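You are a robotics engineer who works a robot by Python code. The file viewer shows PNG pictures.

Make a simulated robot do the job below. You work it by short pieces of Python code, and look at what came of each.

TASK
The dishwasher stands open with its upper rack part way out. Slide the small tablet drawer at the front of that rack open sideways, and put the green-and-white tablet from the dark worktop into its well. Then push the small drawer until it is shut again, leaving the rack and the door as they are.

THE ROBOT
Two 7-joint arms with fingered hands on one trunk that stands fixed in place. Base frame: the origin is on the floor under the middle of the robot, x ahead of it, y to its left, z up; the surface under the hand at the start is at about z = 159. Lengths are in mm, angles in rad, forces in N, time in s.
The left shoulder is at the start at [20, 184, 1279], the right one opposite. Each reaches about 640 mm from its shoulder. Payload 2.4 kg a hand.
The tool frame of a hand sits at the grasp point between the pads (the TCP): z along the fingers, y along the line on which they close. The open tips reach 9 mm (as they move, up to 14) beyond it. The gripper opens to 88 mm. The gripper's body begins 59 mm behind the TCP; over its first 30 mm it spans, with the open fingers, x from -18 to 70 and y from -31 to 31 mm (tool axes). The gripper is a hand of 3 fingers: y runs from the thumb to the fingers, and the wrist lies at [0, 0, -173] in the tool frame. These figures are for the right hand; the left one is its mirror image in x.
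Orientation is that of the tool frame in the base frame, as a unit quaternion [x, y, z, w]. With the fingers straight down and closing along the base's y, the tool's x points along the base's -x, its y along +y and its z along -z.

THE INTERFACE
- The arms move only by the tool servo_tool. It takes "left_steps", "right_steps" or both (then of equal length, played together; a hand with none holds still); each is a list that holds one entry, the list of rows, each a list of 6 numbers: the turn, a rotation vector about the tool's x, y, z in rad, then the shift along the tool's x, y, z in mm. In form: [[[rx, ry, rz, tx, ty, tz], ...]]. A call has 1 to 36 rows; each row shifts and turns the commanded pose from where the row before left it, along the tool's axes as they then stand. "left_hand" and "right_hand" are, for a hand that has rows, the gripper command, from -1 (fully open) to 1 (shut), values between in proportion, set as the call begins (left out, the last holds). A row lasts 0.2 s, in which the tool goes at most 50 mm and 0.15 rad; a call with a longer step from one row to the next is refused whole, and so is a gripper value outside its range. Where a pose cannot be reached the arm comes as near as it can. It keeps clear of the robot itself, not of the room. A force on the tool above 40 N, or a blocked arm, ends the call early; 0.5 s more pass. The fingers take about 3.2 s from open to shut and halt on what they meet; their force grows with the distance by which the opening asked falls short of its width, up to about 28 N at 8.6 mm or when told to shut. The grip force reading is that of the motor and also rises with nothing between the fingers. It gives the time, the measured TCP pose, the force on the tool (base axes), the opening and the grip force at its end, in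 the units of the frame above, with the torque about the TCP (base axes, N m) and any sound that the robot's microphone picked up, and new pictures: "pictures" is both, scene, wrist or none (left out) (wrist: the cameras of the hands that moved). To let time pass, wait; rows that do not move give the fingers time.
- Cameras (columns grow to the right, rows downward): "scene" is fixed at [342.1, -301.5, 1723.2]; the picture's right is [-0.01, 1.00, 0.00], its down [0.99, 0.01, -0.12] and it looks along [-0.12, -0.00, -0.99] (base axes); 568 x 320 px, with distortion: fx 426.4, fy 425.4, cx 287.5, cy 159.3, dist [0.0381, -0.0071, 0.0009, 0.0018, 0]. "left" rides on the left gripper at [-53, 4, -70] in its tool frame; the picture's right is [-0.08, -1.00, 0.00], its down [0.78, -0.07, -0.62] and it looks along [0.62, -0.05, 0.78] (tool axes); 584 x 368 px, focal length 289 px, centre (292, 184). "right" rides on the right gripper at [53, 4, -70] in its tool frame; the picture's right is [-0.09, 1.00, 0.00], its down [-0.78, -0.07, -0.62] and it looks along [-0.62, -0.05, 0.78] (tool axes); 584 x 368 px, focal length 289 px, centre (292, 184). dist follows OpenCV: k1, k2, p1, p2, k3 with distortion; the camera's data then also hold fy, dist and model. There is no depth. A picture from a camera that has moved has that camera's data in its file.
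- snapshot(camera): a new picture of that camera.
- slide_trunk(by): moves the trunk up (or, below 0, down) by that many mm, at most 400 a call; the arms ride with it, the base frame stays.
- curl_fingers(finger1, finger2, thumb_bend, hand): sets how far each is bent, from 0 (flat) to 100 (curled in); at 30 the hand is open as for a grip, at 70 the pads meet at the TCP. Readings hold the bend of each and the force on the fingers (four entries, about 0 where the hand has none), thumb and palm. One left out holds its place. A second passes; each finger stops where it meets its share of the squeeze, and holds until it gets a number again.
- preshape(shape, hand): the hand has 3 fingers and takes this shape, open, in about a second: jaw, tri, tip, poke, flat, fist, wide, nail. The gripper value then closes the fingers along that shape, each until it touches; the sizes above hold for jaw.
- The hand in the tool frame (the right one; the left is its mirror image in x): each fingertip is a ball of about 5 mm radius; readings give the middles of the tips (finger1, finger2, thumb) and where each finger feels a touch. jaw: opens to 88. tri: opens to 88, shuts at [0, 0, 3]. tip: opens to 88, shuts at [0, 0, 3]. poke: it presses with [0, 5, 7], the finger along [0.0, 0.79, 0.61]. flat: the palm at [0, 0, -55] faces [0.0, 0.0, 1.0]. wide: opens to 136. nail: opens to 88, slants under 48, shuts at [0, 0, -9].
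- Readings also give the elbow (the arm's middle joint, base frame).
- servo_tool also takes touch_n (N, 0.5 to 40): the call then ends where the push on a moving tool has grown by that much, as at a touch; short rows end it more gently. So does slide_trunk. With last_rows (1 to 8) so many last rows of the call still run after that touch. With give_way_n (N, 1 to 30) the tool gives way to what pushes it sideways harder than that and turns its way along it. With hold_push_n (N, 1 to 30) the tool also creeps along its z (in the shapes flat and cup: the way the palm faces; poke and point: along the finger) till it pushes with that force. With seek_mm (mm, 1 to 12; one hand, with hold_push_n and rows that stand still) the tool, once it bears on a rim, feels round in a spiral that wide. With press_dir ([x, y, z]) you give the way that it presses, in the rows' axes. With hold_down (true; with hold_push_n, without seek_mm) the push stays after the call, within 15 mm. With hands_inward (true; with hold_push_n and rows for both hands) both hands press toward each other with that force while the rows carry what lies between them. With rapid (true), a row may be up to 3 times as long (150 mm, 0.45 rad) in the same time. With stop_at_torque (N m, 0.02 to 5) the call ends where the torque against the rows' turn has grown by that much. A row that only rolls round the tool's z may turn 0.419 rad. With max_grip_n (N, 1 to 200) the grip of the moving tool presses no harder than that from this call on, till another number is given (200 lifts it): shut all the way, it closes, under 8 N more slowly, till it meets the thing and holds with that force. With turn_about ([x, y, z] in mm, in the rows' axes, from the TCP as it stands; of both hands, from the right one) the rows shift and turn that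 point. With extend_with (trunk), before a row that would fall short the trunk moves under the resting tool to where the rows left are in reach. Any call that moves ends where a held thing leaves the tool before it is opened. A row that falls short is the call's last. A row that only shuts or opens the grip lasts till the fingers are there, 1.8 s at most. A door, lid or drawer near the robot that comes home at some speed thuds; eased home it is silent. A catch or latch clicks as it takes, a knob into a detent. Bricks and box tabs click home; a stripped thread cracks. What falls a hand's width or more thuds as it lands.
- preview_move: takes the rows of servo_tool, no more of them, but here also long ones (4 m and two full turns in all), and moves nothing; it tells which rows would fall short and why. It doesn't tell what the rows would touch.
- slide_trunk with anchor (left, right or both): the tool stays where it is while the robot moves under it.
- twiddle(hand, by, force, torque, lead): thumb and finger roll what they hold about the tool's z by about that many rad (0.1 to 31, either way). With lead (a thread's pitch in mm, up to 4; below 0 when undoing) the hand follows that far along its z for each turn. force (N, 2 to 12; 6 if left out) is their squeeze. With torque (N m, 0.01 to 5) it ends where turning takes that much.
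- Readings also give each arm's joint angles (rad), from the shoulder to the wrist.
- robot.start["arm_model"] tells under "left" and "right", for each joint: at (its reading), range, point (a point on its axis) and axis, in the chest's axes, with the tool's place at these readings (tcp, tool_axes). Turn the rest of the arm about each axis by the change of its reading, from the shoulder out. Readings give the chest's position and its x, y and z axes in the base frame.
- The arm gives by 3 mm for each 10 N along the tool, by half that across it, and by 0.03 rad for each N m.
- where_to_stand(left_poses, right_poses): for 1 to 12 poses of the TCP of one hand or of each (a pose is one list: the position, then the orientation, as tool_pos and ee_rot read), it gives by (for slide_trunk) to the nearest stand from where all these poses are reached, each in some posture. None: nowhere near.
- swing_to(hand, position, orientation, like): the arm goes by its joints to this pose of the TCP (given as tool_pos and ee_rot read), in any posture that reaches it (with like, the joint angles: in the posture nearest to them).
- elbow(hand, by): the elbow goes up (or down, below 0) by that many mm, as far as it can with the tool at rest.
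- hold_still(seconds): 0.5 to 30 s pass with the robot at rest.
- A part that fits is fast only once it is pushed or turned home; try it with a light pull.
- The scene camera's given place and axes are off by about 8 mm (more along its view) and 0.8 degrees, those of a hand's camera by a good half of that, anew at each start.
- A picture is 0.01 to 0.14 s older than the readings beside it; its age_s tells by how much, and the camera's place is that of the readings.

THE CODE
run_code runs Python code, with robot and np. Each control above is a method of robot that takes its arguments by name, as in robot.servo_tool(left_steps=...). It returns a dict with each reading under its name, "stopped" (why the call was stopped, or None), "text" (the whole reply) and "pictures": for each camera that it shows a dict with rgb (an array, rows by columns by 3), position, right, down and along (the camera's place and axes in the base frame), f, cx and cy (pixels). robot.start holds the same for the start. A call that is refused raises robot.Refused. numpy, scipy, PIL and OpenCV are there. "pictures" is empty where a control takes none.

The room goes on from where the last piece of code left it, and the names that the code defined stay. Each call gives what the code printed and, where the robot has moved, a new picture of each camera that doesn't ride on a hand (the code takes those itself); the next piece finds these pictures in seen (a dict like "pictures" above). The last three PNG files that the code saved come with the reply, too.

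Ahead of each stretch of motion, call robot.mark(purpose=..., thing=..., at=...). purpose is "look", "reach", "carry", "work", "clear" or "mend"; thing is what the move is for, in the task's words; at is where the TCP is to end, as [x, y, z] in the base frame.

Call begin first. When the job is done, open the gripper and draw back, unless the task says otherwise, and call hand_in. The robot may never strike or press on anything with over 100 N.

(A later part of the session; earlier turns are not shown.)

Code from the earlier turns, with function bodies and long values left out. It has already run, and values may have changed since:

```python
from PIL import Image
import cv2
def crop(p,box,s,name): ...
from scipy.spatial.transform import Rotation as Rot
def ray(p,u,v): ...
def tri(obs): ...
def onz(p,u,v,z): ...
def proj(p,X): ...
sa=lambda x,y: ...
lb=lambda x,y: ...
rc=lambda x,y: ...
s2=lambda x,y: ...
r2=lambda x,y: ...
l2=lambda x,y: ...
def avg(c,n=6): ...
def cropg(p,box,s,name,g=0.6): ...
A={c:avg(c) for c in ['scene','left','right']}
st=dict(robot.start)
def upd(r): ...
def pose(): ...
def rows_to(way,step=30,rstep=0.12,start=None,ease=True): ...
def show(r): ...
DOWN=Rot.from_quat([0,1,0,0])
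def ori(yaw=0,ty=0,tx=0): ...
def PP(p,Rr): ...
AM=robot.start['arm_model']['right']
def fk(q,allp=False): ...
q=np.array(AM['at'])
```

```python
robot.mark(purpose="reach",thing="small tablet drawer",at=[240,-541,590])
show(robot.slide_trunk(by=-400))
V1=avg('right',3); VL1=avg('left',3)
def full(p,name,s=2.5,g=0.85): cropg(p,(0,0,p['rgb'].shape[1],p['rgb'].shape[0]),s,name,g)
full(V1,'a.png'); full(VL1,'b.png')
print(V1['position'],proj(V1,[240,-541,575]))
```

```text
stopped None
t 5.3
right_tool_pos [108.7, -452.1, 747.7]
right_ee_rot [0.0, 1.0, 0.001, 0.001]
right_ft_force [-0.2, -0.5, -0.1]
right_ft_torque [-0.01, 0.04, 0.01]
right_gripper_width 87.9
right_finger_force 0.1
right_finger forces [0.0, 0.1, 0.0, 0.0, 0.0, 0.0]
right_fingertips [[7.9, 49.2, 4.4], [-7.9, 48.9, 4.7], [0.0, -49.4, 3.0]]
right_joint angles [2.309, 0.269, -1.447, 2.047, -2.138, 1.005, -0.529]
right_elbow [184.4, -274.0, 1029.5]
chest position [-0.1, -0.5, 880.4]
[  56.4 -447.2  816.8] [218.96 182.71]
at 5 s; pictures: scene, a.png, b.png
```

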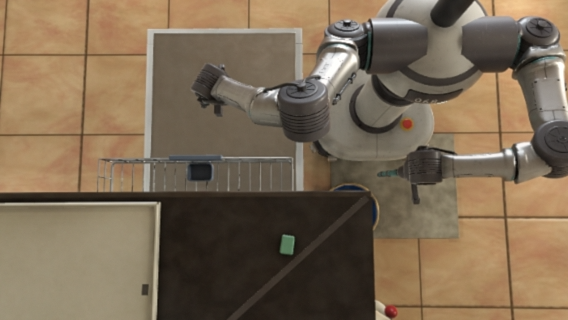

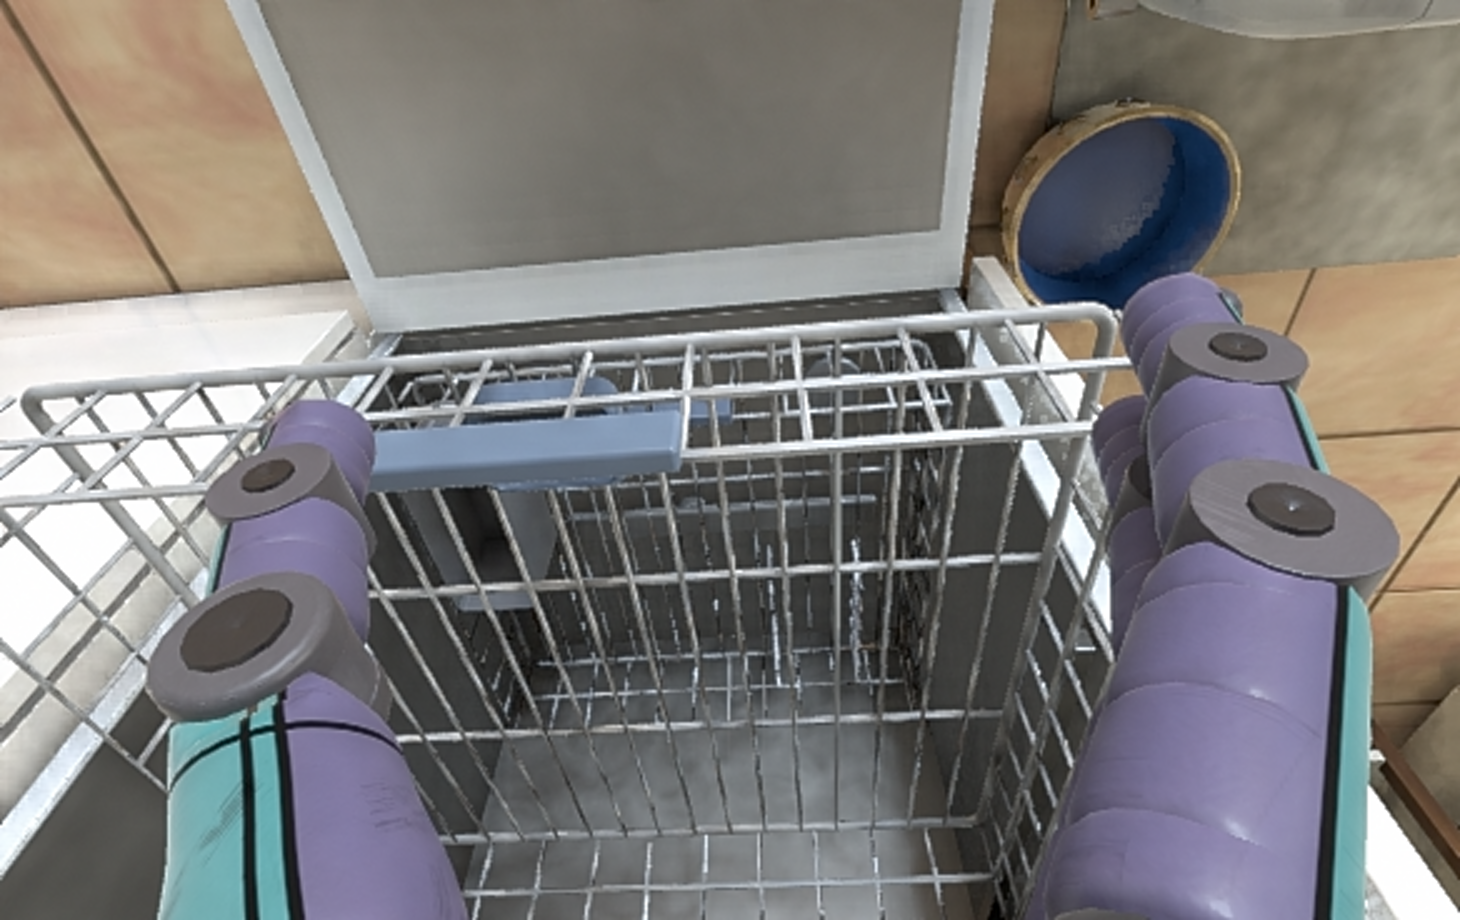

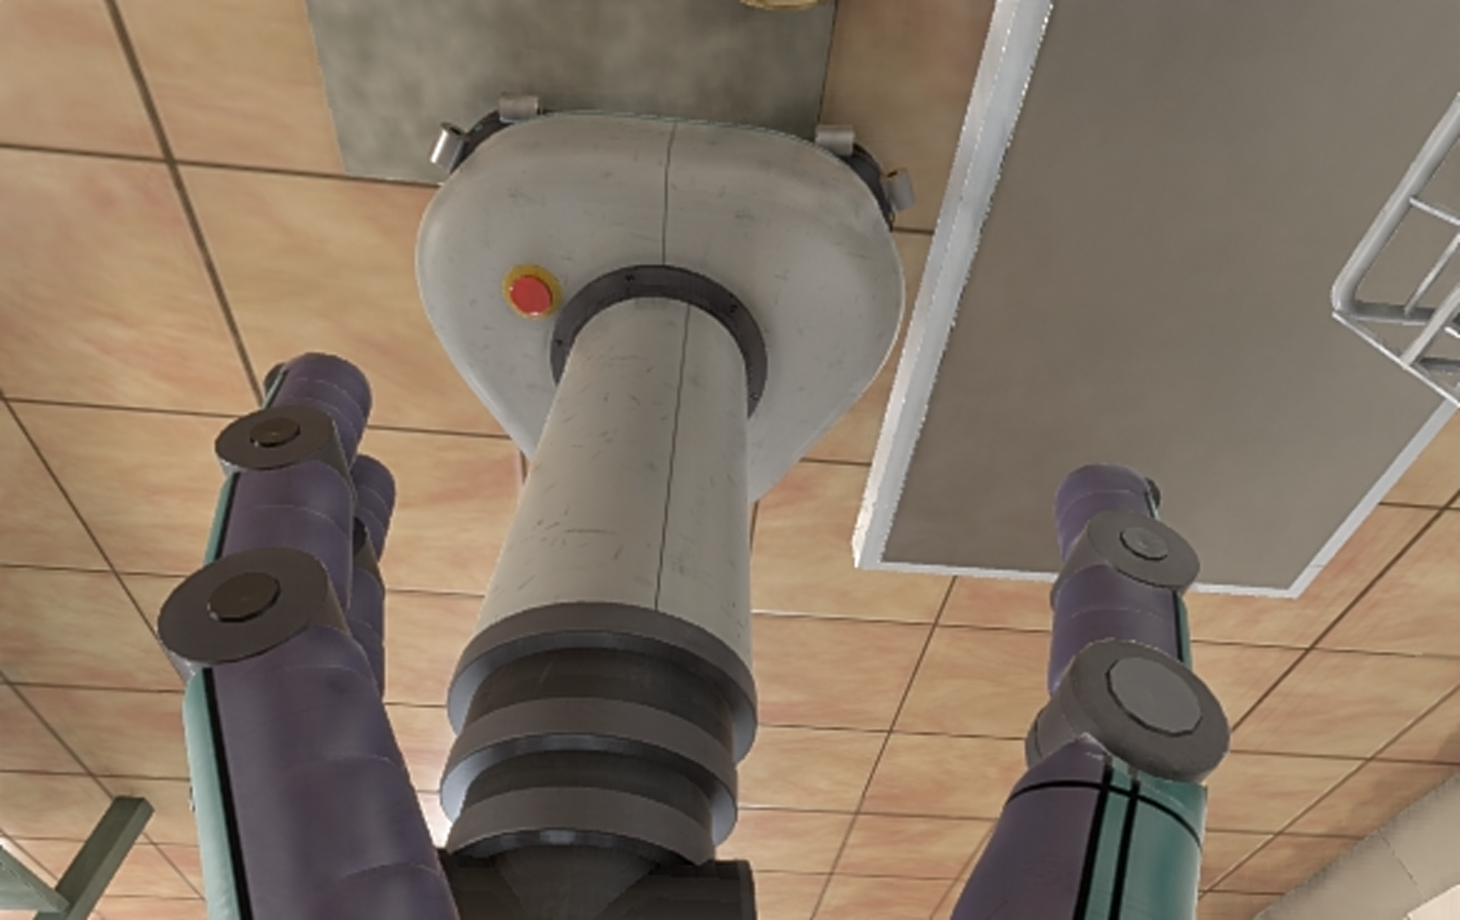

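```python
f25=lambda p,x,y:(p,x/2.5-.5,y/2.5-.5)
print('handle end',tri([f25(V1,681,467),rc(947,255),sa(858,280),lb(245,675)]))
print('rack corner bottom',tri([f25(V1,1108,311),f25(VL1,1340,305),l2(968,88)]))
rows=rows_to([([205,-512,712],DOWN),([238,-532,690],DOWN)],step=25)
print(robot.preview_move(right_steps=[rows])['text'])
show(robot.servo_tool(right_steps=[rows]))
V2=avg('right',4); full(V2,'a.png')
print(V2['position'],proj(V2,[240,-541,575]))
cropg(V2,(210,0,350,110),9,'b.png',0.7)
```

```text
handle end (array([ 211.15, -477.17,  624.75]), [1.1, 2.8, 3.5, 1.4])
rack corner bottom (array([ 212.34, -297.9 ,  532.21]), [1.0, 2.3, 2.4])
every row is in reach
right fingertips at the last pose, as now bent (base frame): [[230.0, -483.0, 686.0], [246.0, -483.0, 686.0], [238.0, -582.0, 687.0]]
stopped None
t 7.1
right_tool_pos [238.8, -531.1, 688.9]
right_ee_rot [0.0, 1.0, 0.002, 0.0]
right_ft_force [-0.5, 0.1, 0.0]
right_ft_torque [-0.03, -0.01, 0.0]
right_gripper_width 87.9
right_finger_force 0.0
right_finger forces [0.1, 0.0, 0.1, 0.0, 0.1, 0.2]
right_fingertips [[7.9, 49.2, 4.4], [-7.9, 48.9, 4.7], [0.0, -49.4, 3.0]]
right_joint angles [1.902, 0.513, -1.164, 1.192, -2.087, 1.183, 0.031]
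right_elbow [207.3, -322.6, 930.8]
chest position [-0.1, -0.4, 880.4]
["right joints allow a turn about the tool's z of: [2.967, -3.316]"]
[ 185.2 -528.5  758.6] [278.7  70. ]
at 7 s; pictures: scene, a.png, b.png
```

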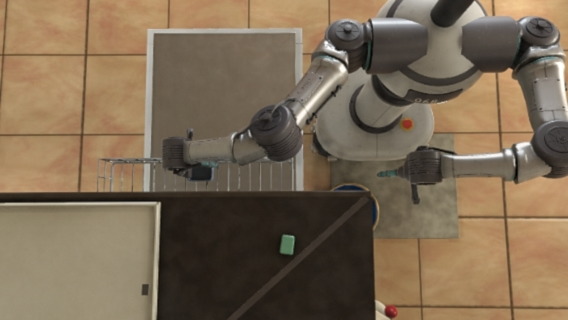

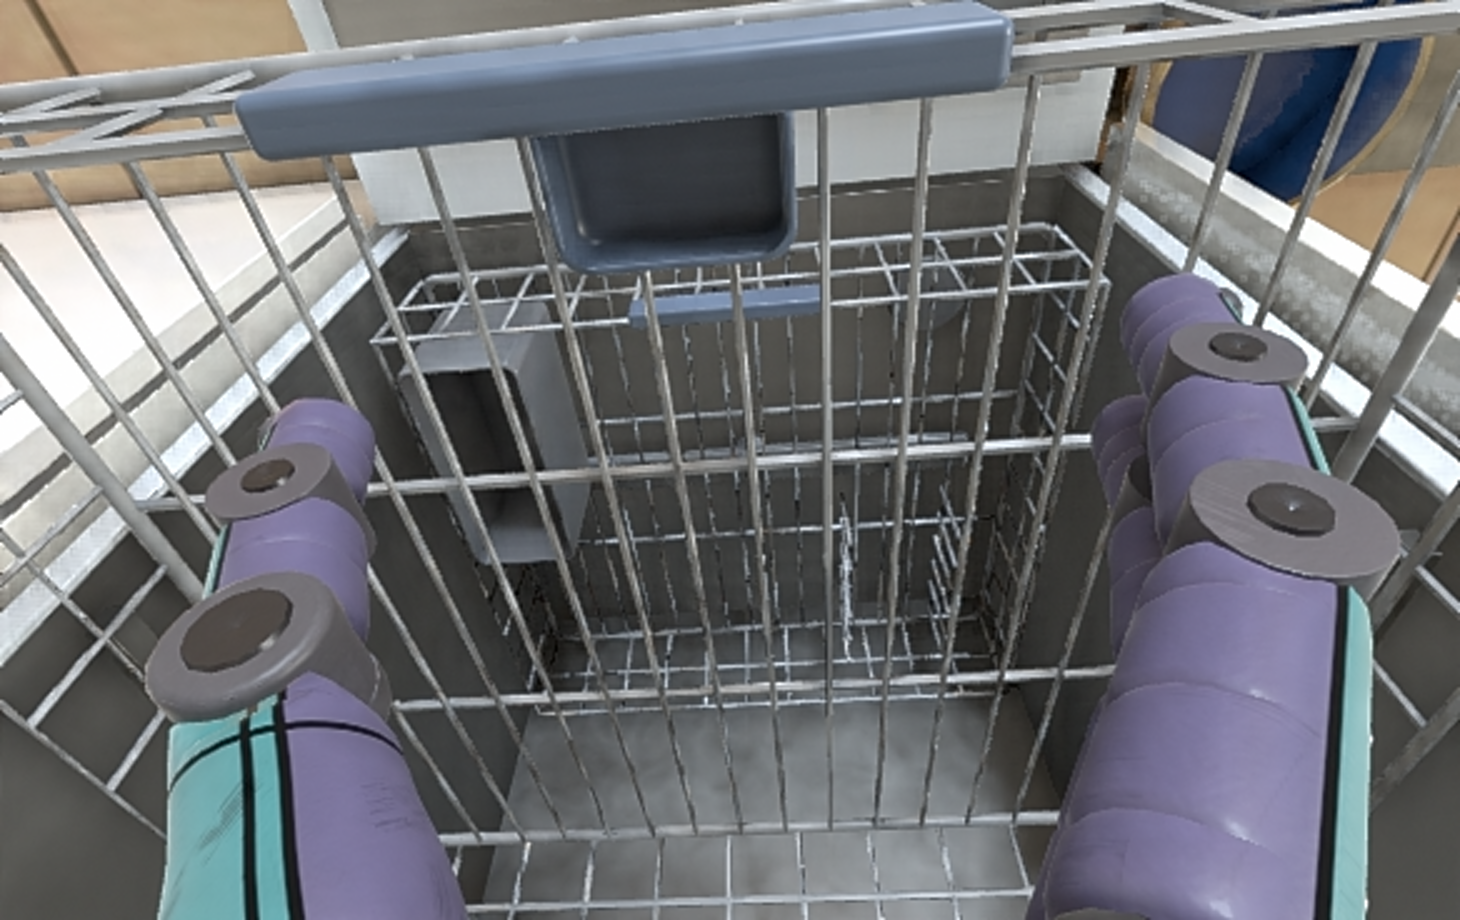

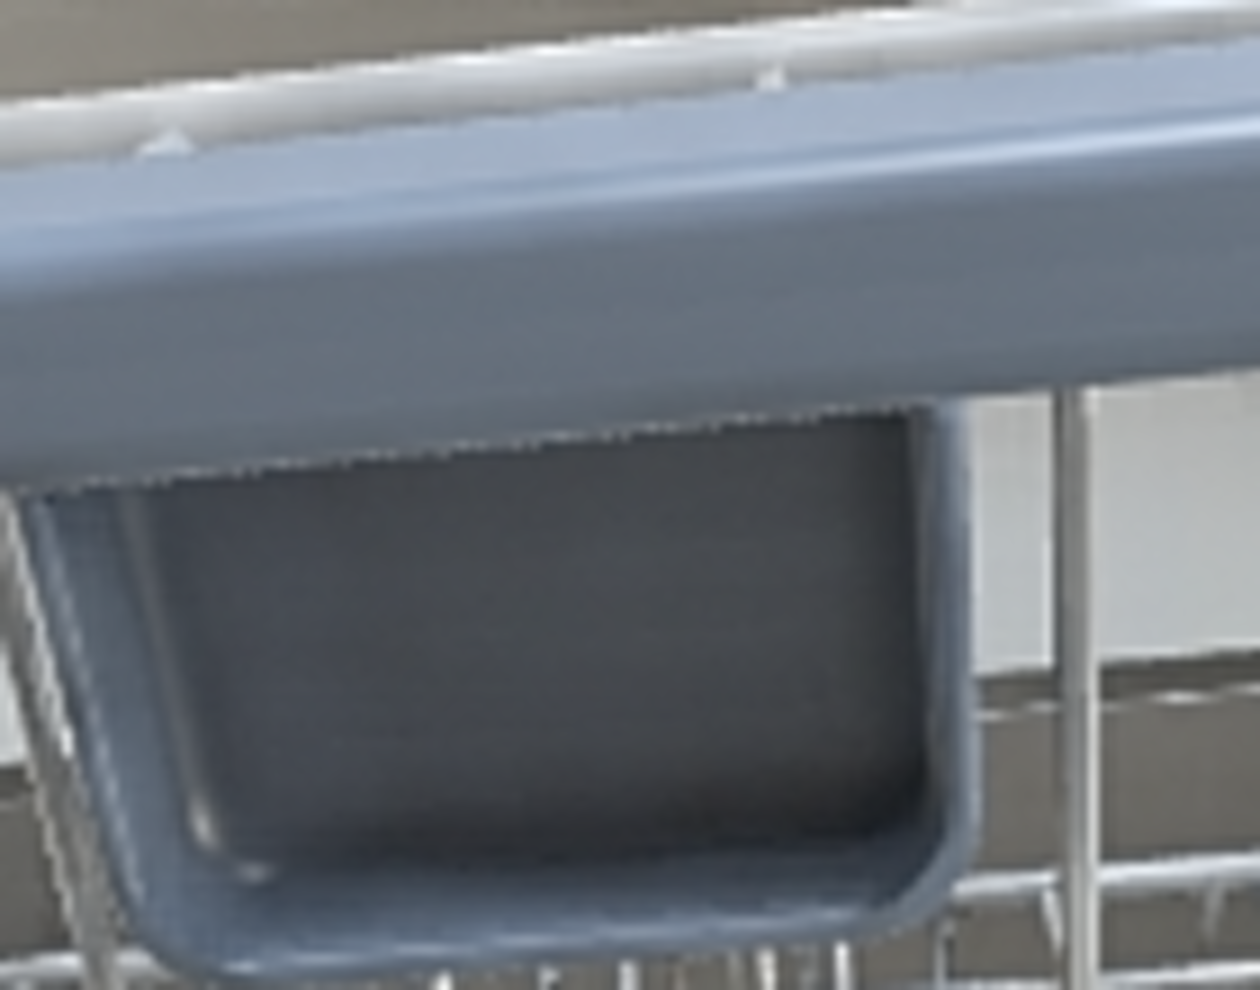

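```python
V2['tcp']=pose(); 
V1['tcp']=(np.array([108.7,-452.1,747.7]),Rot.from_quat([0,1,.001,.001]))
A['right']['tcp']=(np.array(robot.start['right_tool_pos']),Rot.from_quat(robot.start['right_ee_rot']))
def overlay(p,box,s,name,pts=(),circ=(),lines=(),g=0.8):
    a=p.get('f32',p['rgb'].astype(float))[box[1]:box[3],box[0]:box[2]]
    a=cv2.resize((a/255)**g*255,None,fx=s,fy=s,interpolation=cv2.INTER_CUBIC).clip(0,255).astype(np.uint8).copy()
    tf=lambda X:tuple(int(round(v)) for v in (proj(p,X)-np.array(box[:2])+.5)*s)
    for X in pts: cv2.circle(a,tf(X),2,(255,0,0),-1)
    for X,r in circ:
        u=np.array(X)-p['position'];u/=np.linalg.norm(u);e1=np.cross(u,[0,1,0.1]);e1/=np.linalg.norm(e1);e2=np.cross(u,e1)
        cv2.polylines(a,[np.array([tf(X+r*(np.cos(t)*e1+np.sin(t)*e2)) for t in np.linspace(0,6.283,40)])],True,(255,255,0),1); cv2.circle(a,tf(X),2,(255,255,0),-1)
    for Ls in lines: cv2.polylines(a,[np.array([tf(X) for X in Ls])],False,(255,0,0),1)
    if name: Image.fromarray(a).save(name)
    return a
p,Rr=pose()
tips=[p+Rr.apply(t) for t in st['right_fingertips']]
overlay(V2,(40,90,584,300),3,'a.png',circ=[(t,5) for t in tips])
cropg(V1,(140,130,290,210),9,'b.png',0.8)
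print({k:V2[k] for k in ['position','right','down','along']})
```

```text
{'position': array([ 185.2, -528.5,  758.6]), 'right': array([0.09, 1.  , 0.  ]), 'down': array([ 0.78, -0.07,  0.62]), 'along': array([ 0.62, -0.05, -0.78])}
at 7 s; pictures: a.png, b.png
```

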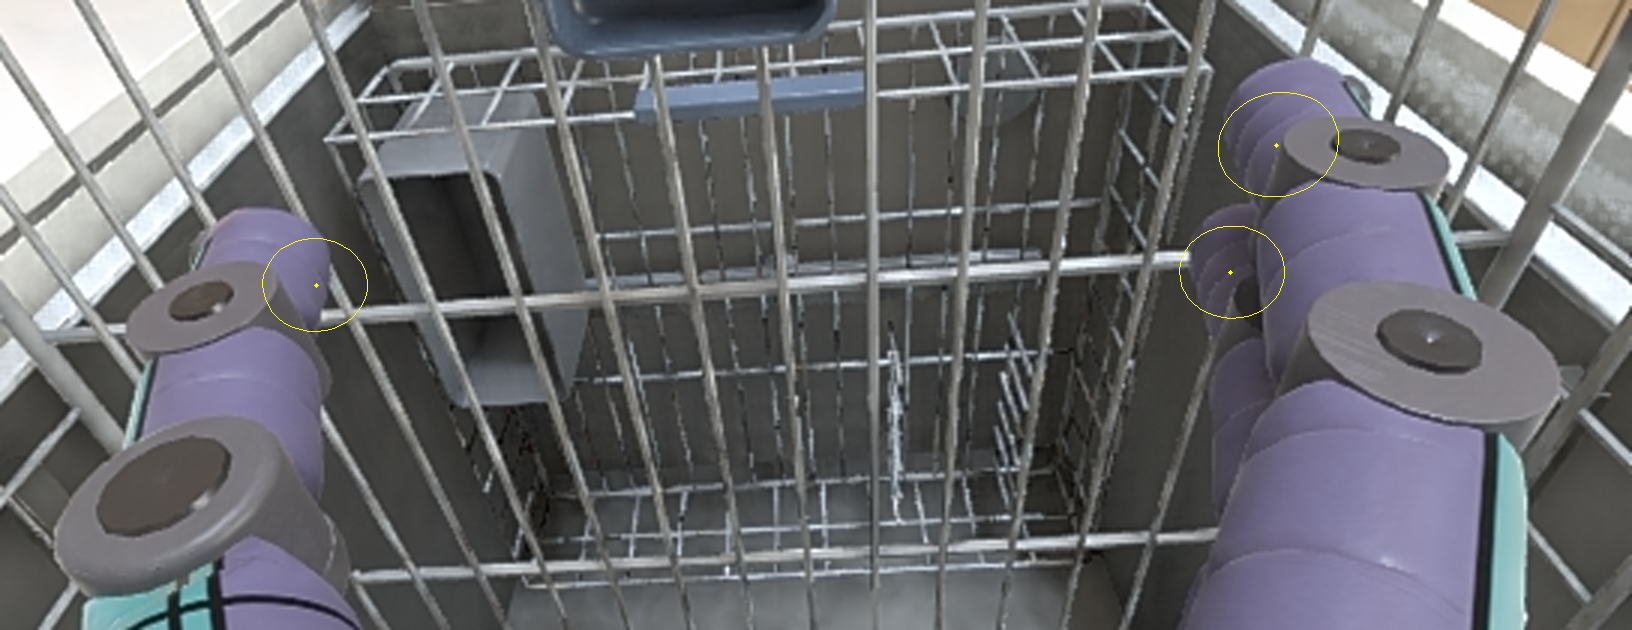

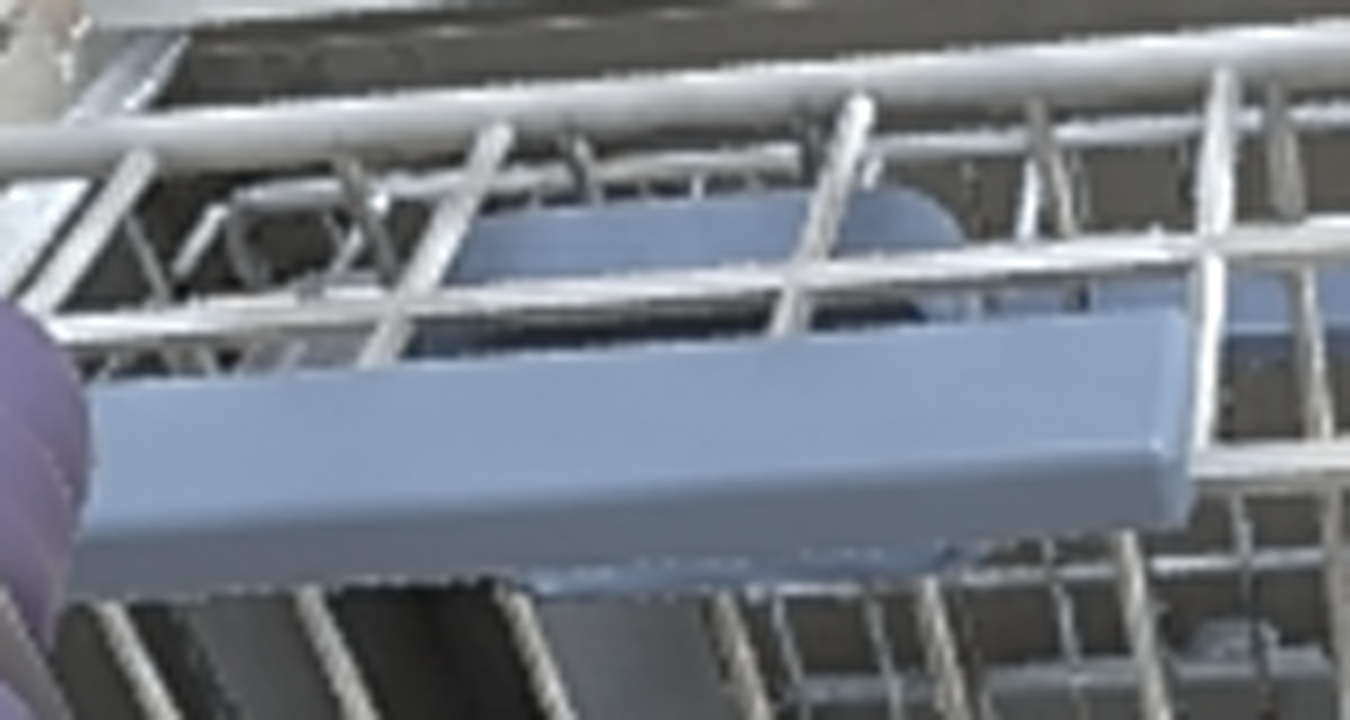

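```python
A['scene2']=avg('scene',4)
cropg(A['right'],(100,0,460,200),4,'a.png',0.85)
cropg(V1,(100,60,460,300),4,'b.png',0.85)
cropg(V2,(80,0,460,240),4,'c.png',0.85)
```

```text
at 7 s; pictures: a.png, b.png, c.png
```

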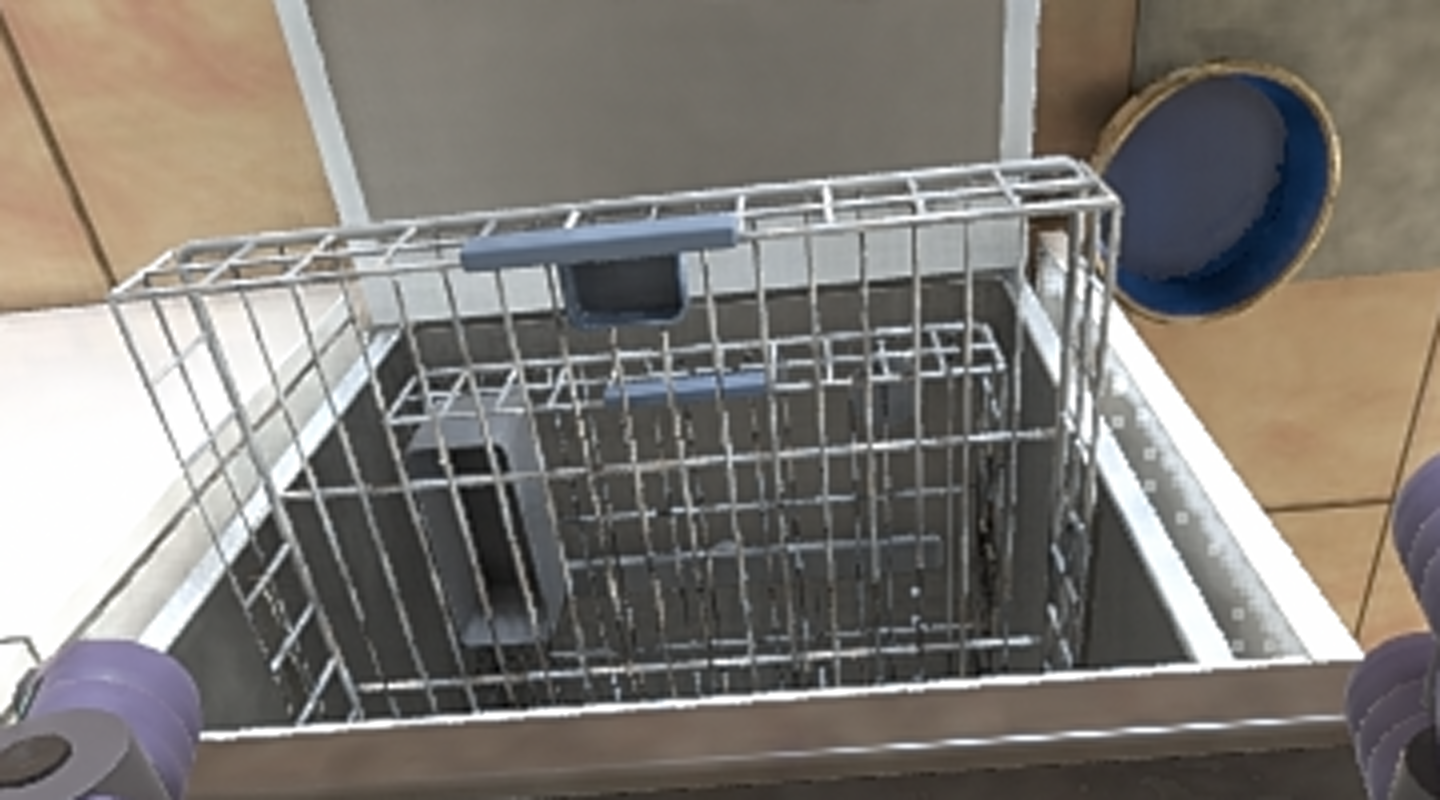

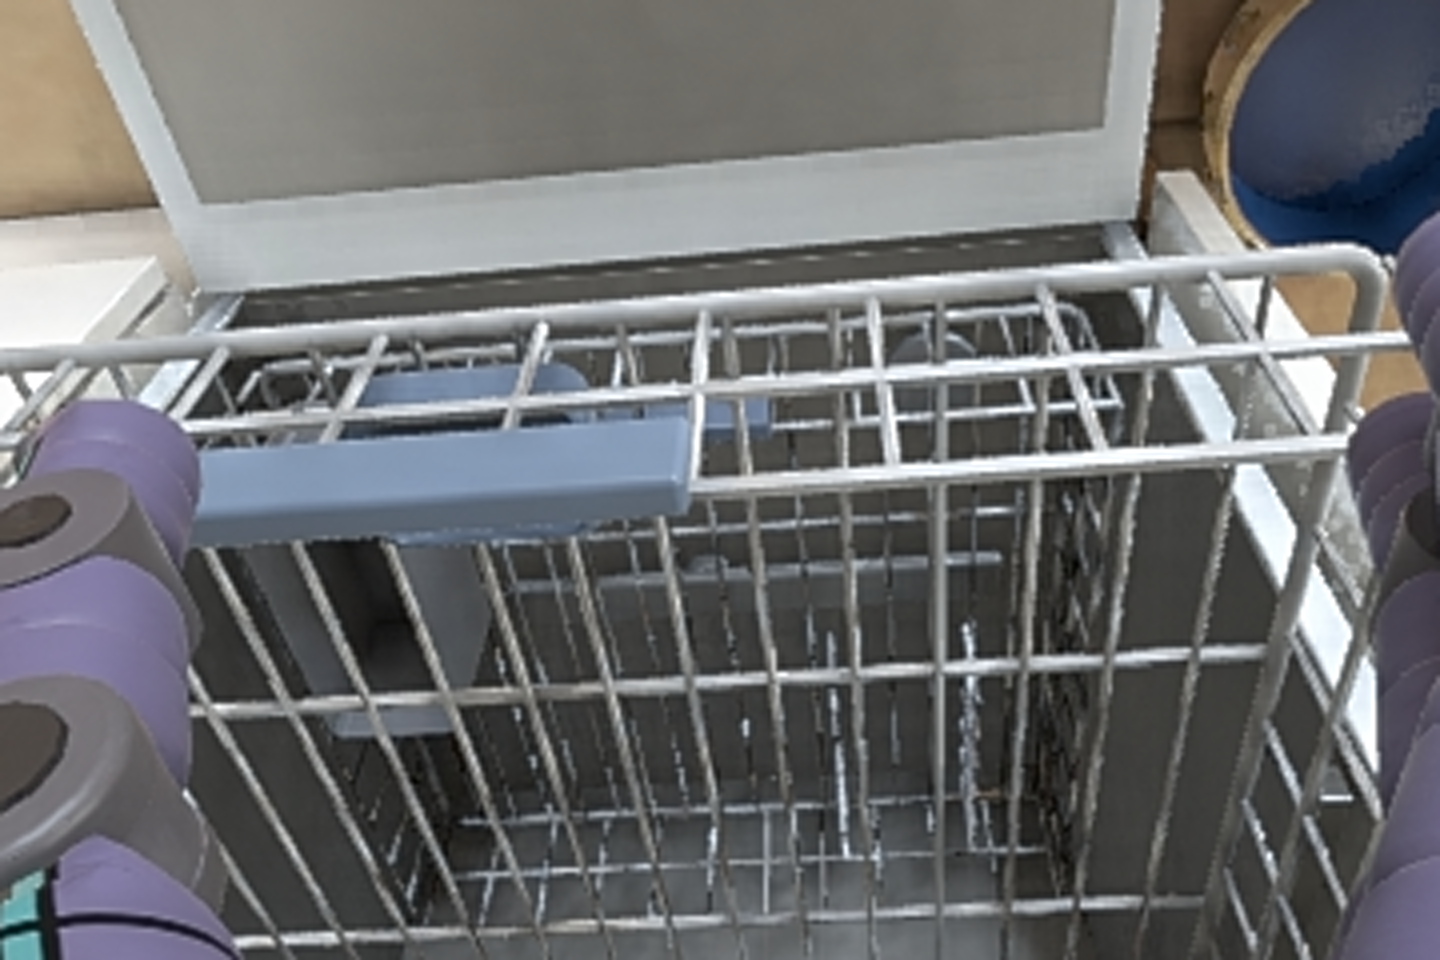

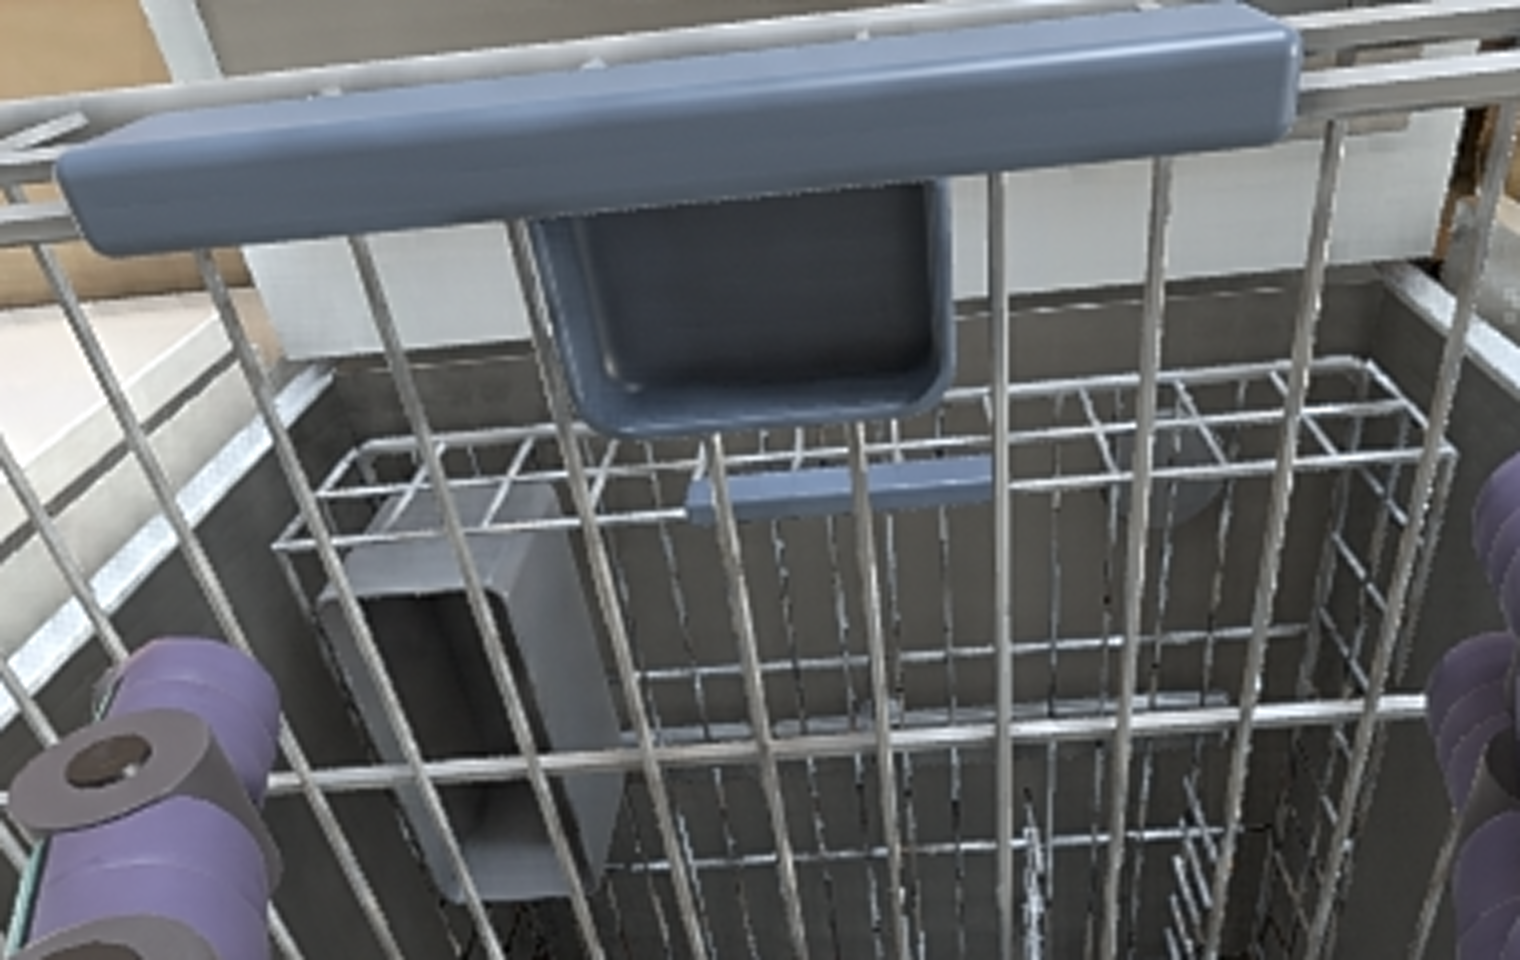

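```python
from scipy.optimize import least_squares
R0=A['right']
C0=np.array([53,4,-70.]); 
_p,_R=R0['tcp']; CR0=np.array([_R.inv().apply(R0[k]) for k in ['right','down','along']]).T
print(CR0.T,[ (v['tcp'][1].inv().apply(v['position']-v['tcp'][0])) for v in (R0,V1,V2)])
CR0=Rot.from_matrix(np.array([[-0.0853,0.9964,0],[-0.7812,-0.0669,-0.6207],[-0.6184,-0.0529,0.7841]]).T).as_matrix()
def cam(v,c,dp=None):
    p,Rr=v['tcp']
    if dp is not None: p=p+dp[:3]; Rr=Rr*Rot.from_rotvec(dp[3:])
    M=Rr.as_matrix()@Rot.from_rotvec(c[3:6]).as_matrix()@CR0
    o=dict(v); o.update(position=p+Rr.apply(C0+c[:3]),right=M[:,0],down=M[:,1],along=M[:,2]); return o
cv_=lambda ox,oy,s:(lambda x,y:np.array([ox+x/s-.5,oy+y/s-.5]))
ca,cb,cc,cf=cv_(100,0,4),cv_(100,60,4),cv_(80,0,4),cv_(0,0,2.5)
G=[]
for i,xy in enumerate([(1016,435),(968,440),(919,443),(871,447),(823,451),(775,455),(727,459),(681,463),(635,467),(589,471),(543,475),(498,479),(453,482),(408,487),(363,490),(320,494)]): G.append((0,i+1,0,ca(*xy)))
for i,xy in enumerate([(1196,654),(1110,660),(1024,665),(938,669),(855,674),(772,679),(691,684),(610,689),(530,694),(448,699),(367,703),(286,707),(206,711)]): G.append((1,i+1,0,cb(*xy)))
for i,xy in enumerate([(1158,904),(1081,906),(1010,909),(940,912),(870,915),(799,918),(730,921),(660,924),(597,927),(534,930),(468,933),(401,937),(335,939)]): G.append((1,i+1,1,cb(*xy)))
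for i,xy in enumerate([(1373,709),(1247,716),(1124,724),(1003,731),(885,737),(764,745),(646,754),(530,763),(417,771),(306,779)]): G.append((2,i+4,0,cc(*xy)))
for i,xy in enumerate([(1009,675),(948,679),(888,682),(828,686),(770,689),(711,692)]): G.append((2,i+4,1,cf(*xy)))
FP=[[(0,ca(390,421)),(2,cc(276,546))],[(0,ca(1001,367)),(1,cb(1120,403)),(2,cc(1454,451))],[(0,ca(1025,267)),(1,cb(1136,219)),(2,cc(1437,255))],[(0,ca(370,323)),(1,cb(200,293)),(2,cc(283,359))],
    [(0,ca(738,245)),(1,cb(689,512)),(2,cc(1293,142))],[(0,ca(464,271)),(2,cc(100,258))]]
VS=[R0,V1,V2]
TIP=[([0,-49.7,3],(131.2,175.5)),([8,49,3.5],(469.5,126.8)),([-8,49,3.5],(453.8,172.8))]
ID={'tcp':(np.zeros(3),Rot.identity()),'f':288.8,'cx':292,'cy':184}
def res(x):
    c=x[:6];g=x[6:12];dps=x[12:30].reshape(3,6);X=x[30:].reshape(-1,3)
    cs=[cam(v,c,d) for v,d in zip(VS,dps)]
    r=list(c[:3]/3)+list(c[3:]/0.006)+list((dps/np.array([.5,.5,.5,.002,.002,.002])).ravel())
    for vi,i,j,uv in G:
        Xg=np.array([g[0],g[1],g[2]])+Rot.from_euler('z',g[5]).apply([j*g[3],-(i-8.5)*g[4],0])
        r+=list((proj(cs[vi],Xg)-uv)/0.6)
    for Xp,ob in zip(X,FP):
        for vi,uv in ob: r+=list((proj(cs[vi],Xp)-uv)/0.7)
    ci=cam(ID,c)
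    for t,uv in TIP: r+=list((proj(ci,t)-uv)/2.5)
    return np.array(r)
x0=np.r_[np.zeros(6),[340,-541,532,130,28,0],np.zeros(18),np.ravel([tri([(VS[vi],*uv) for vi,uv in ob])[0] for ob in FP])]
sol=least_squares(res,x0,loss='soft_l1'); x=sol.x
np.set_printoptions(precision=4)
print(x[:6],x[6:12],x[12:30].reshape(3,6),x[30:].reshape(-1,3),np.std(sol.fun),sol.fun[-6:])
np.set_printoptions(precision=2)
CAL=x[:6].copy(); CS=[cam(v,CAL,d) for v,d in zip(VS,x[12:30].reshape(3,6))]
c9=cv_(210,0,9); b9=cv_(140,130,9); r12=cv_(205,40,12)
for z in (560,570,575,580,585,590):
    print(z,'far V2',onz(CS[2],*c9(550,963),z)[0].round(1),'far V1',onz(CS[1],*b9(750,583),z)[0].round(1),'far R0',onz(CS[0],*r12(630,502),z)[0].round(1),
      '| -y V2',onz(CS[2],*c9(72,700),z)[1].round(1),'R0',onz(CS[0],*r12(432,400),z)[1].round(1),'| +y V2',onz(CS[2],*c9(975,600),z)[1].round(1),'V1',onz(CS[1],*b9(975,545),z)[1].round(1),'R0',onz(CS[0],*r12(803,380),z)[1].round(1))
```

```text
[[-0.08  1.    0.  ]
 [-0.78 -0.06 -0.62]
 [-0.62 -0.05  0.78]] [array([ 54.2 ,   3.94, -68.39]), array([ 52.16,   5.04, -69.19]), array([ 53.6 ,   2.88, -69.69])]
[-5.2447  0.4426  1.2429  0.0078  0.0114 -0.0026] [ 367.7382 -549.4135  527.9062  151.7194   30.0634    0.0072] [[ 0.1162 -0.038   0.1168  0.0001 -0.0017  0.0008]
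 [ 0.4158 -0.0063  0.1265  0.0003  0.0006 -0.0007]
 [-0.8648  0.0444 -0.2683  0.0003  0.002  -0.0006]] [[ 406.4503 -794.0536  315.9957]
 [ 407.0102 -296.7078  306.1015]
 [ 370.579  -257.57    165.8432]
 [ 377.9332 -844.8024  155.8479]
 [ 220.1946 -480.4984  614.3921]
 [ 221.9454 -621.3479  611.7056]] 0.8429007547307137 [ 0.1969 -0.5385 -0.1604  0.0515  0.0429  0.6213]
560 far V2 270.9 far V1 268.5 far R0 269.8 | -y V2 -583.0 R0 -582.7 | +y V2 -515.5 V1 -517.1 R0 -513.9
570 far V2 266.9 far V1 260.4 far R0 266.6 | -y V2 -580.1 R0 -580.7 | +y V2 -516.1 V1 -514.4 R0 -512.9
575 far V2 264.8 far V1 256.4 far R0 265.0 | -y V2 -578.7 R0 -579.6 | +y V2 -516.4 V1 -513.0 R0 -512.4
580 far V2 262.8 far V1 252.4 far R0 263.4 | -y V2 -577.3 R0 -578.6 | +y V2 -516.6 V1 -511.7 R0 -511.8
585 far V2 260.7 far V1 248.3 far R0 261.8 | -y V2 -575.9 R0 -577.6 | +y V2 -516.9 V1 -510.3 R0 -511.3
590 far V2 258.7 far V1 244.3 far R0 260.2 | -y V2 -574.4 R0 -576.6 | +y V2 -517.2 V1 -509.0 R0 -510.8
at 7 s; pictures: none, as the robot has not moved
```

```python
def res2(x):
    X=x[30:].reshape(-1,3); yaw=x[11]
    ex=[]
    for a,b in ((0,1),(3,2),(5,4)):
        ex+=[(X[a,2]-X[b,2])/0.5,(X[a,0]-X[b,0]+yaw*(X[a,1]-X[b,1]))/0.5]
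    ex+=[(X[2,2]-158)/3]
    return np.r_[res(x),ex]
sol=least_squares(res2,x,loss='soft_l1'); x=sol.x
np.set_printoptions(precision=4)
print(x[:6],x[6:12],x[30:].reshape(-1,3),np.std(sol.fun))
np.set_printoptions(precision=2)
CAL=x[:6].copy(); CS=[cam(v,CAL,d) for v,d in zip(VS,x[12:30].reshape(3,6))]
for z in (560,565,570,575):
    print(z,'far V2',onz(CS[2],*c9(550,963),z)[0].round(1),'far V1',onz(CS[1],*b9(750,583),z)[0].round(1),'far R0',onz(CS[0],*r12(630,502),z)[0].round(1),
      '| -y V2',onz(CS[2],*c9(72,700),z)[1].round(1),'R0',onz(CS[0],*r12(432,400),z)[1].round(1),'| +y V2',onz(CS[2],*c9(975,600),z)[1].round(1),'V1',onz(CS[1],*b9(975,545),z)[1].round(1),'R0',onz(CS[0],*r12(803,380),z)[1].round(1))
RD=ori(0,5,-12)
for yy in (-450,-570,-590):
    rows=rows_to([([247,-517,625],RD),([247,-517,561],RD),([247,yy,561],RD)],step=20)
    print(yy,len(rows),robot.preview_move(right_steps=[rows])['text'])
```

```text
[-5.2586  0.4333  1.2928  0.0078  0.0113 -0.0028] [ 368.1366 -549.4214  527.4851  151.9312   30.1001    0.0075] [[ 410.6897 -799.0574  306.7334]
 [ 406.8782 -296.9011  306.7037]
 [ 372.8705 -255.0877  158.8523]
 [ 377.2497 -843.1421  158.8324]
 [ 220.4387 -480.4234  613.9551]
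 [ 221.5719 -619.8733  613.9414]] 0.8344399659205513
560 far V2 271.1 far V1 268.5 far R0 270.0 | -y V2 -582.9 R0 -582.6 | +y V2 -515.5 V1 -517.0 R0 -513.8
565 far V2 269.0 far V1 264.4 far R0 268.4 | -y V2 -581.5 R0 -581.6 | +y V2 -515.8 V1 -515.6 R0 -513.3
570 far V2 267.0 far V1 260.4 far R0 266.8 | -y V2 -580.1 R0 -580.6 | +y V2 -516.1 V1 -514.3 R0 -512.8
575 far V2 264.9 far V1 256.4 far R0 265.2 | -y V2 -578.7 R0 -579.5 | +y V2 -516.4 V1 -512.9 R0 -512.3
-450 12 every row is in reach
right fingertips at the last pose, as now bent (base frame): [[238.0, -404.0, 548.0], [254.0, -405.0, 546.0], [246.0, -501.0, 569.0]]
-570 11 every row is in reach
right fingertips at the last pose, as now bent (base frame): [[238.0, -524.0, 548.0], [254.0, -525.0, 547.0], [246.0, -621.0, 570.0]]
-590 12 right hand would fall short: row 12 (row 12: the arm is stretched; short by 5.0 mm and 0.0 rad; the last pose is in reach with the trunk moved by -50.0 mm; with extend_with the robot looks for a place from which the rows are in reach)
right fingertips at the last pose, as now bent (base frame): [[238.0, -545.0, 549.0], [254.0, -545.0, 547.0], [246.0, -641.0, 570.0]]
at 7 s; pictures: scene
```

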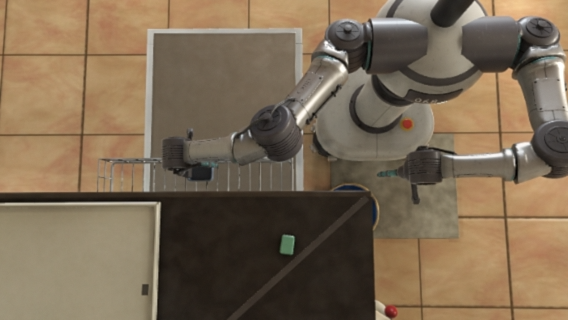

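```python
def smooth(q,Rq=None,n=8,start=None):
    p,Rr=start if start is not None else pose(); q=np.array(q,float); Rq=Rr if Rq is None else Rq
    rv=(Rr.inv()*Rq).as_rotvec(); s=(1-np.cos(np.pi*np.arange(1,n+1)/n))/2
    return rows_to([(p+(q-p)*t,Rr*Rot.from_rotvec(rv*t)) for t in s],step=49,rstep=0.149,start=(p,Rr))
gv=lambda w:1-2*w/88
def look(n=3):
    v=avg('right',n); v['tcp']=pose(); v['tips']=np.array(st['right_fingertips']); return cam(v,CAL)
def rrect(cx,cy,z,lx,ly,r,yaw=0.0075):
    o=[]
    for (sx,sy,a0) in ((1,1,0),(-1,1,90),(-1,-1,180),(1,-1,270)):
        for a in np.radians(a0+np.linspace(0,90,6)): o.append([sx*(lx/2-r)+r*np.cos(a),sy*(ly/2-r)+r*np.sin(a),0])
    o.append(o[0]); return Rot.from_euler('z',yaw).apply(o)+[cx,cy,z]
def wtips(v): return [(v['tcp'][0]+v['tcp'][1].apply(t),5) for t in v['tips']]
robot.mark(purpose="reach",thing="small tablet drawer",at=[248,-517,557])
show(robot.servo_tool(right_steps=[smooth([248,-517,605],RD,11)],right_hand=gv(22)))
V3=look()
overlay(V3,(0,0,584,368),2.5,'a.png',circ=wtips(V3),lines=[rrect(245.5,-549,561,50,67,8)])
```

```text
stopped None
t 9.6
right_tool_pos [246.3, -518.0, 605.2]
right_ee_rot [0.006, 0.993, -0.108, -0.044]
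right_ft_force [-0.6, 0.4, -0.4]
right_ft_torque [0.0, 0.03, -0.02]
right_gripper_width 20.6
right_finger_force 0.0
right_finger forces [0.0, 0.0, 0.0, 0.0, 0.1, 0.1]
right_fingertips [[8.5, 16.3, 3.8], [-7.9, 15.8, 3.7], [0.2, -17.0, 2.9]]
right_joint angles [1.644, 0.353, -1.012, 1.307, -1.937, 0.82, 0.08]
right_elbow [235.4, -288.0, 882.5]
chest position [-0.1, -0.4, 880.4]
["right joints allow a turn about the tool's z of: [2.967, -3.491]"]
at 10 s; pictures: scene, a.png
```

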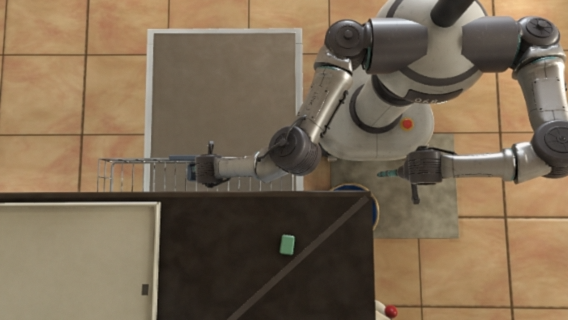

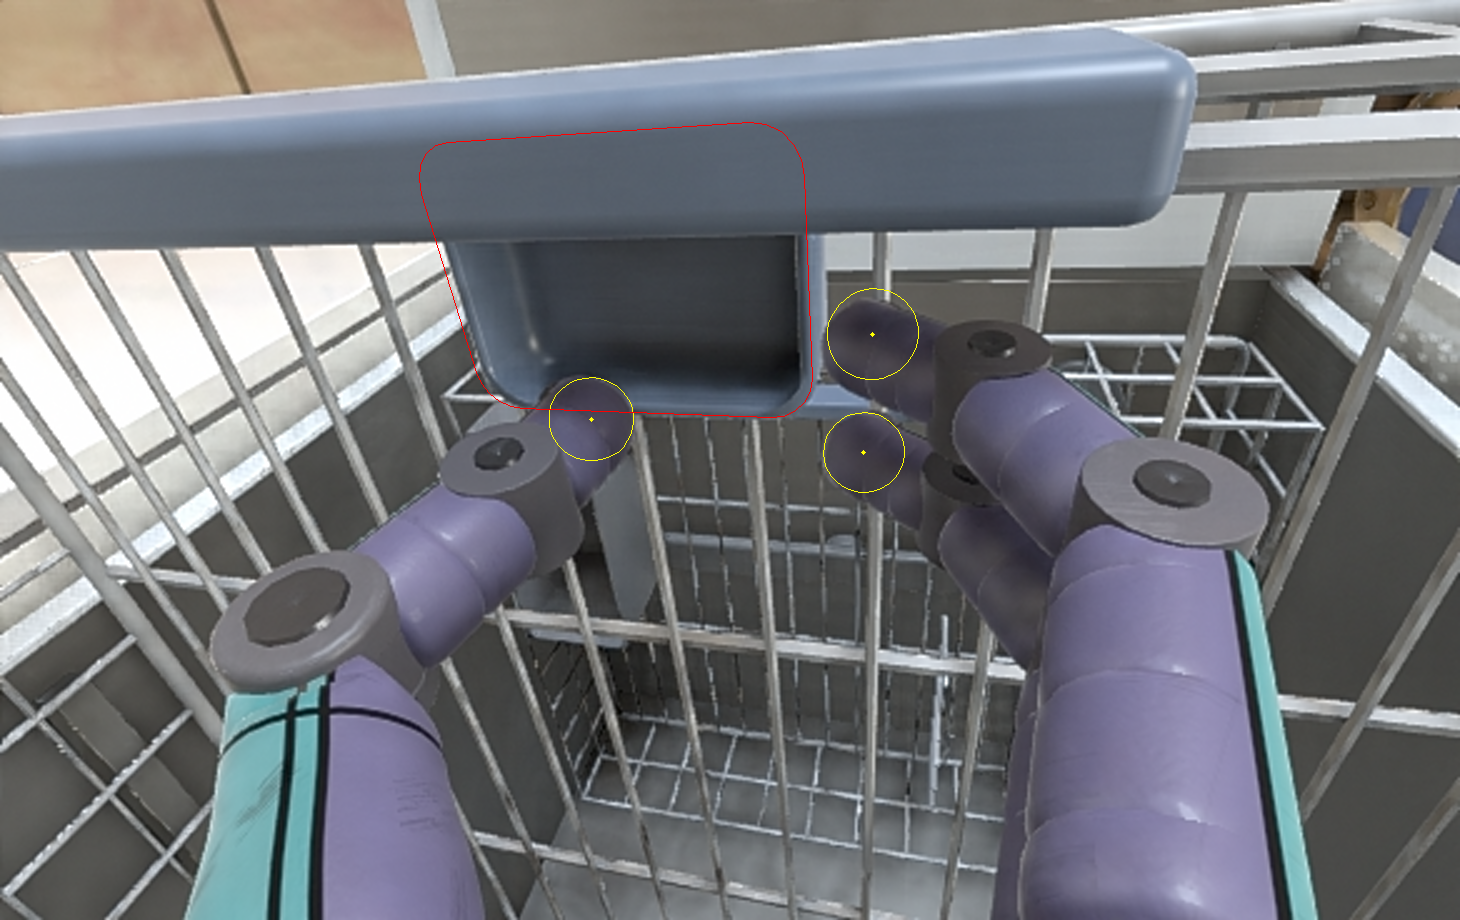

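```python
show(robot.servo_tool(right_steps=[smooth([247,-520,555],RD,8)],touch_n=3))
V4=look()
overlay(V4,(0,0,584,368),2.5,'a.png',circ=wtips(V4),lines=[rrect(245.5,-549,561,50,67,8)])
```

```text
stopped None
t 12.3
right_tool_pos [247.8, -520.4, 555.3]
right_ee_rot [0.004, 0.994, -0.102, -0.044]
right_ft_force [-0.7, -0.3, 0.4]
right_ft_torque [-0.01, -0.01, 0.02]
right_gripper_width 20.6
right_finger_force 0.2
right_finger forces [0.0, 0.1, 0.0, 0.0, 0.0, 0.0]
right_fingertips [[8.5, 16.3, 3.8], [-7.9, 15.8, 3.7], [0.2, -17.0, 2.9]]
right_joint angles [1.466, 0.414, -0.925, 1.129, -1.897, 0.789, 0.148]
right_elbow [228.7, -299.3, 842.6]
chest position [-0.1, -0.4, 880.4]
["right joints allow a turn about the tool's z of: [2.793, -3.491]"]
at 12 s; pictures: scene, a.png
```

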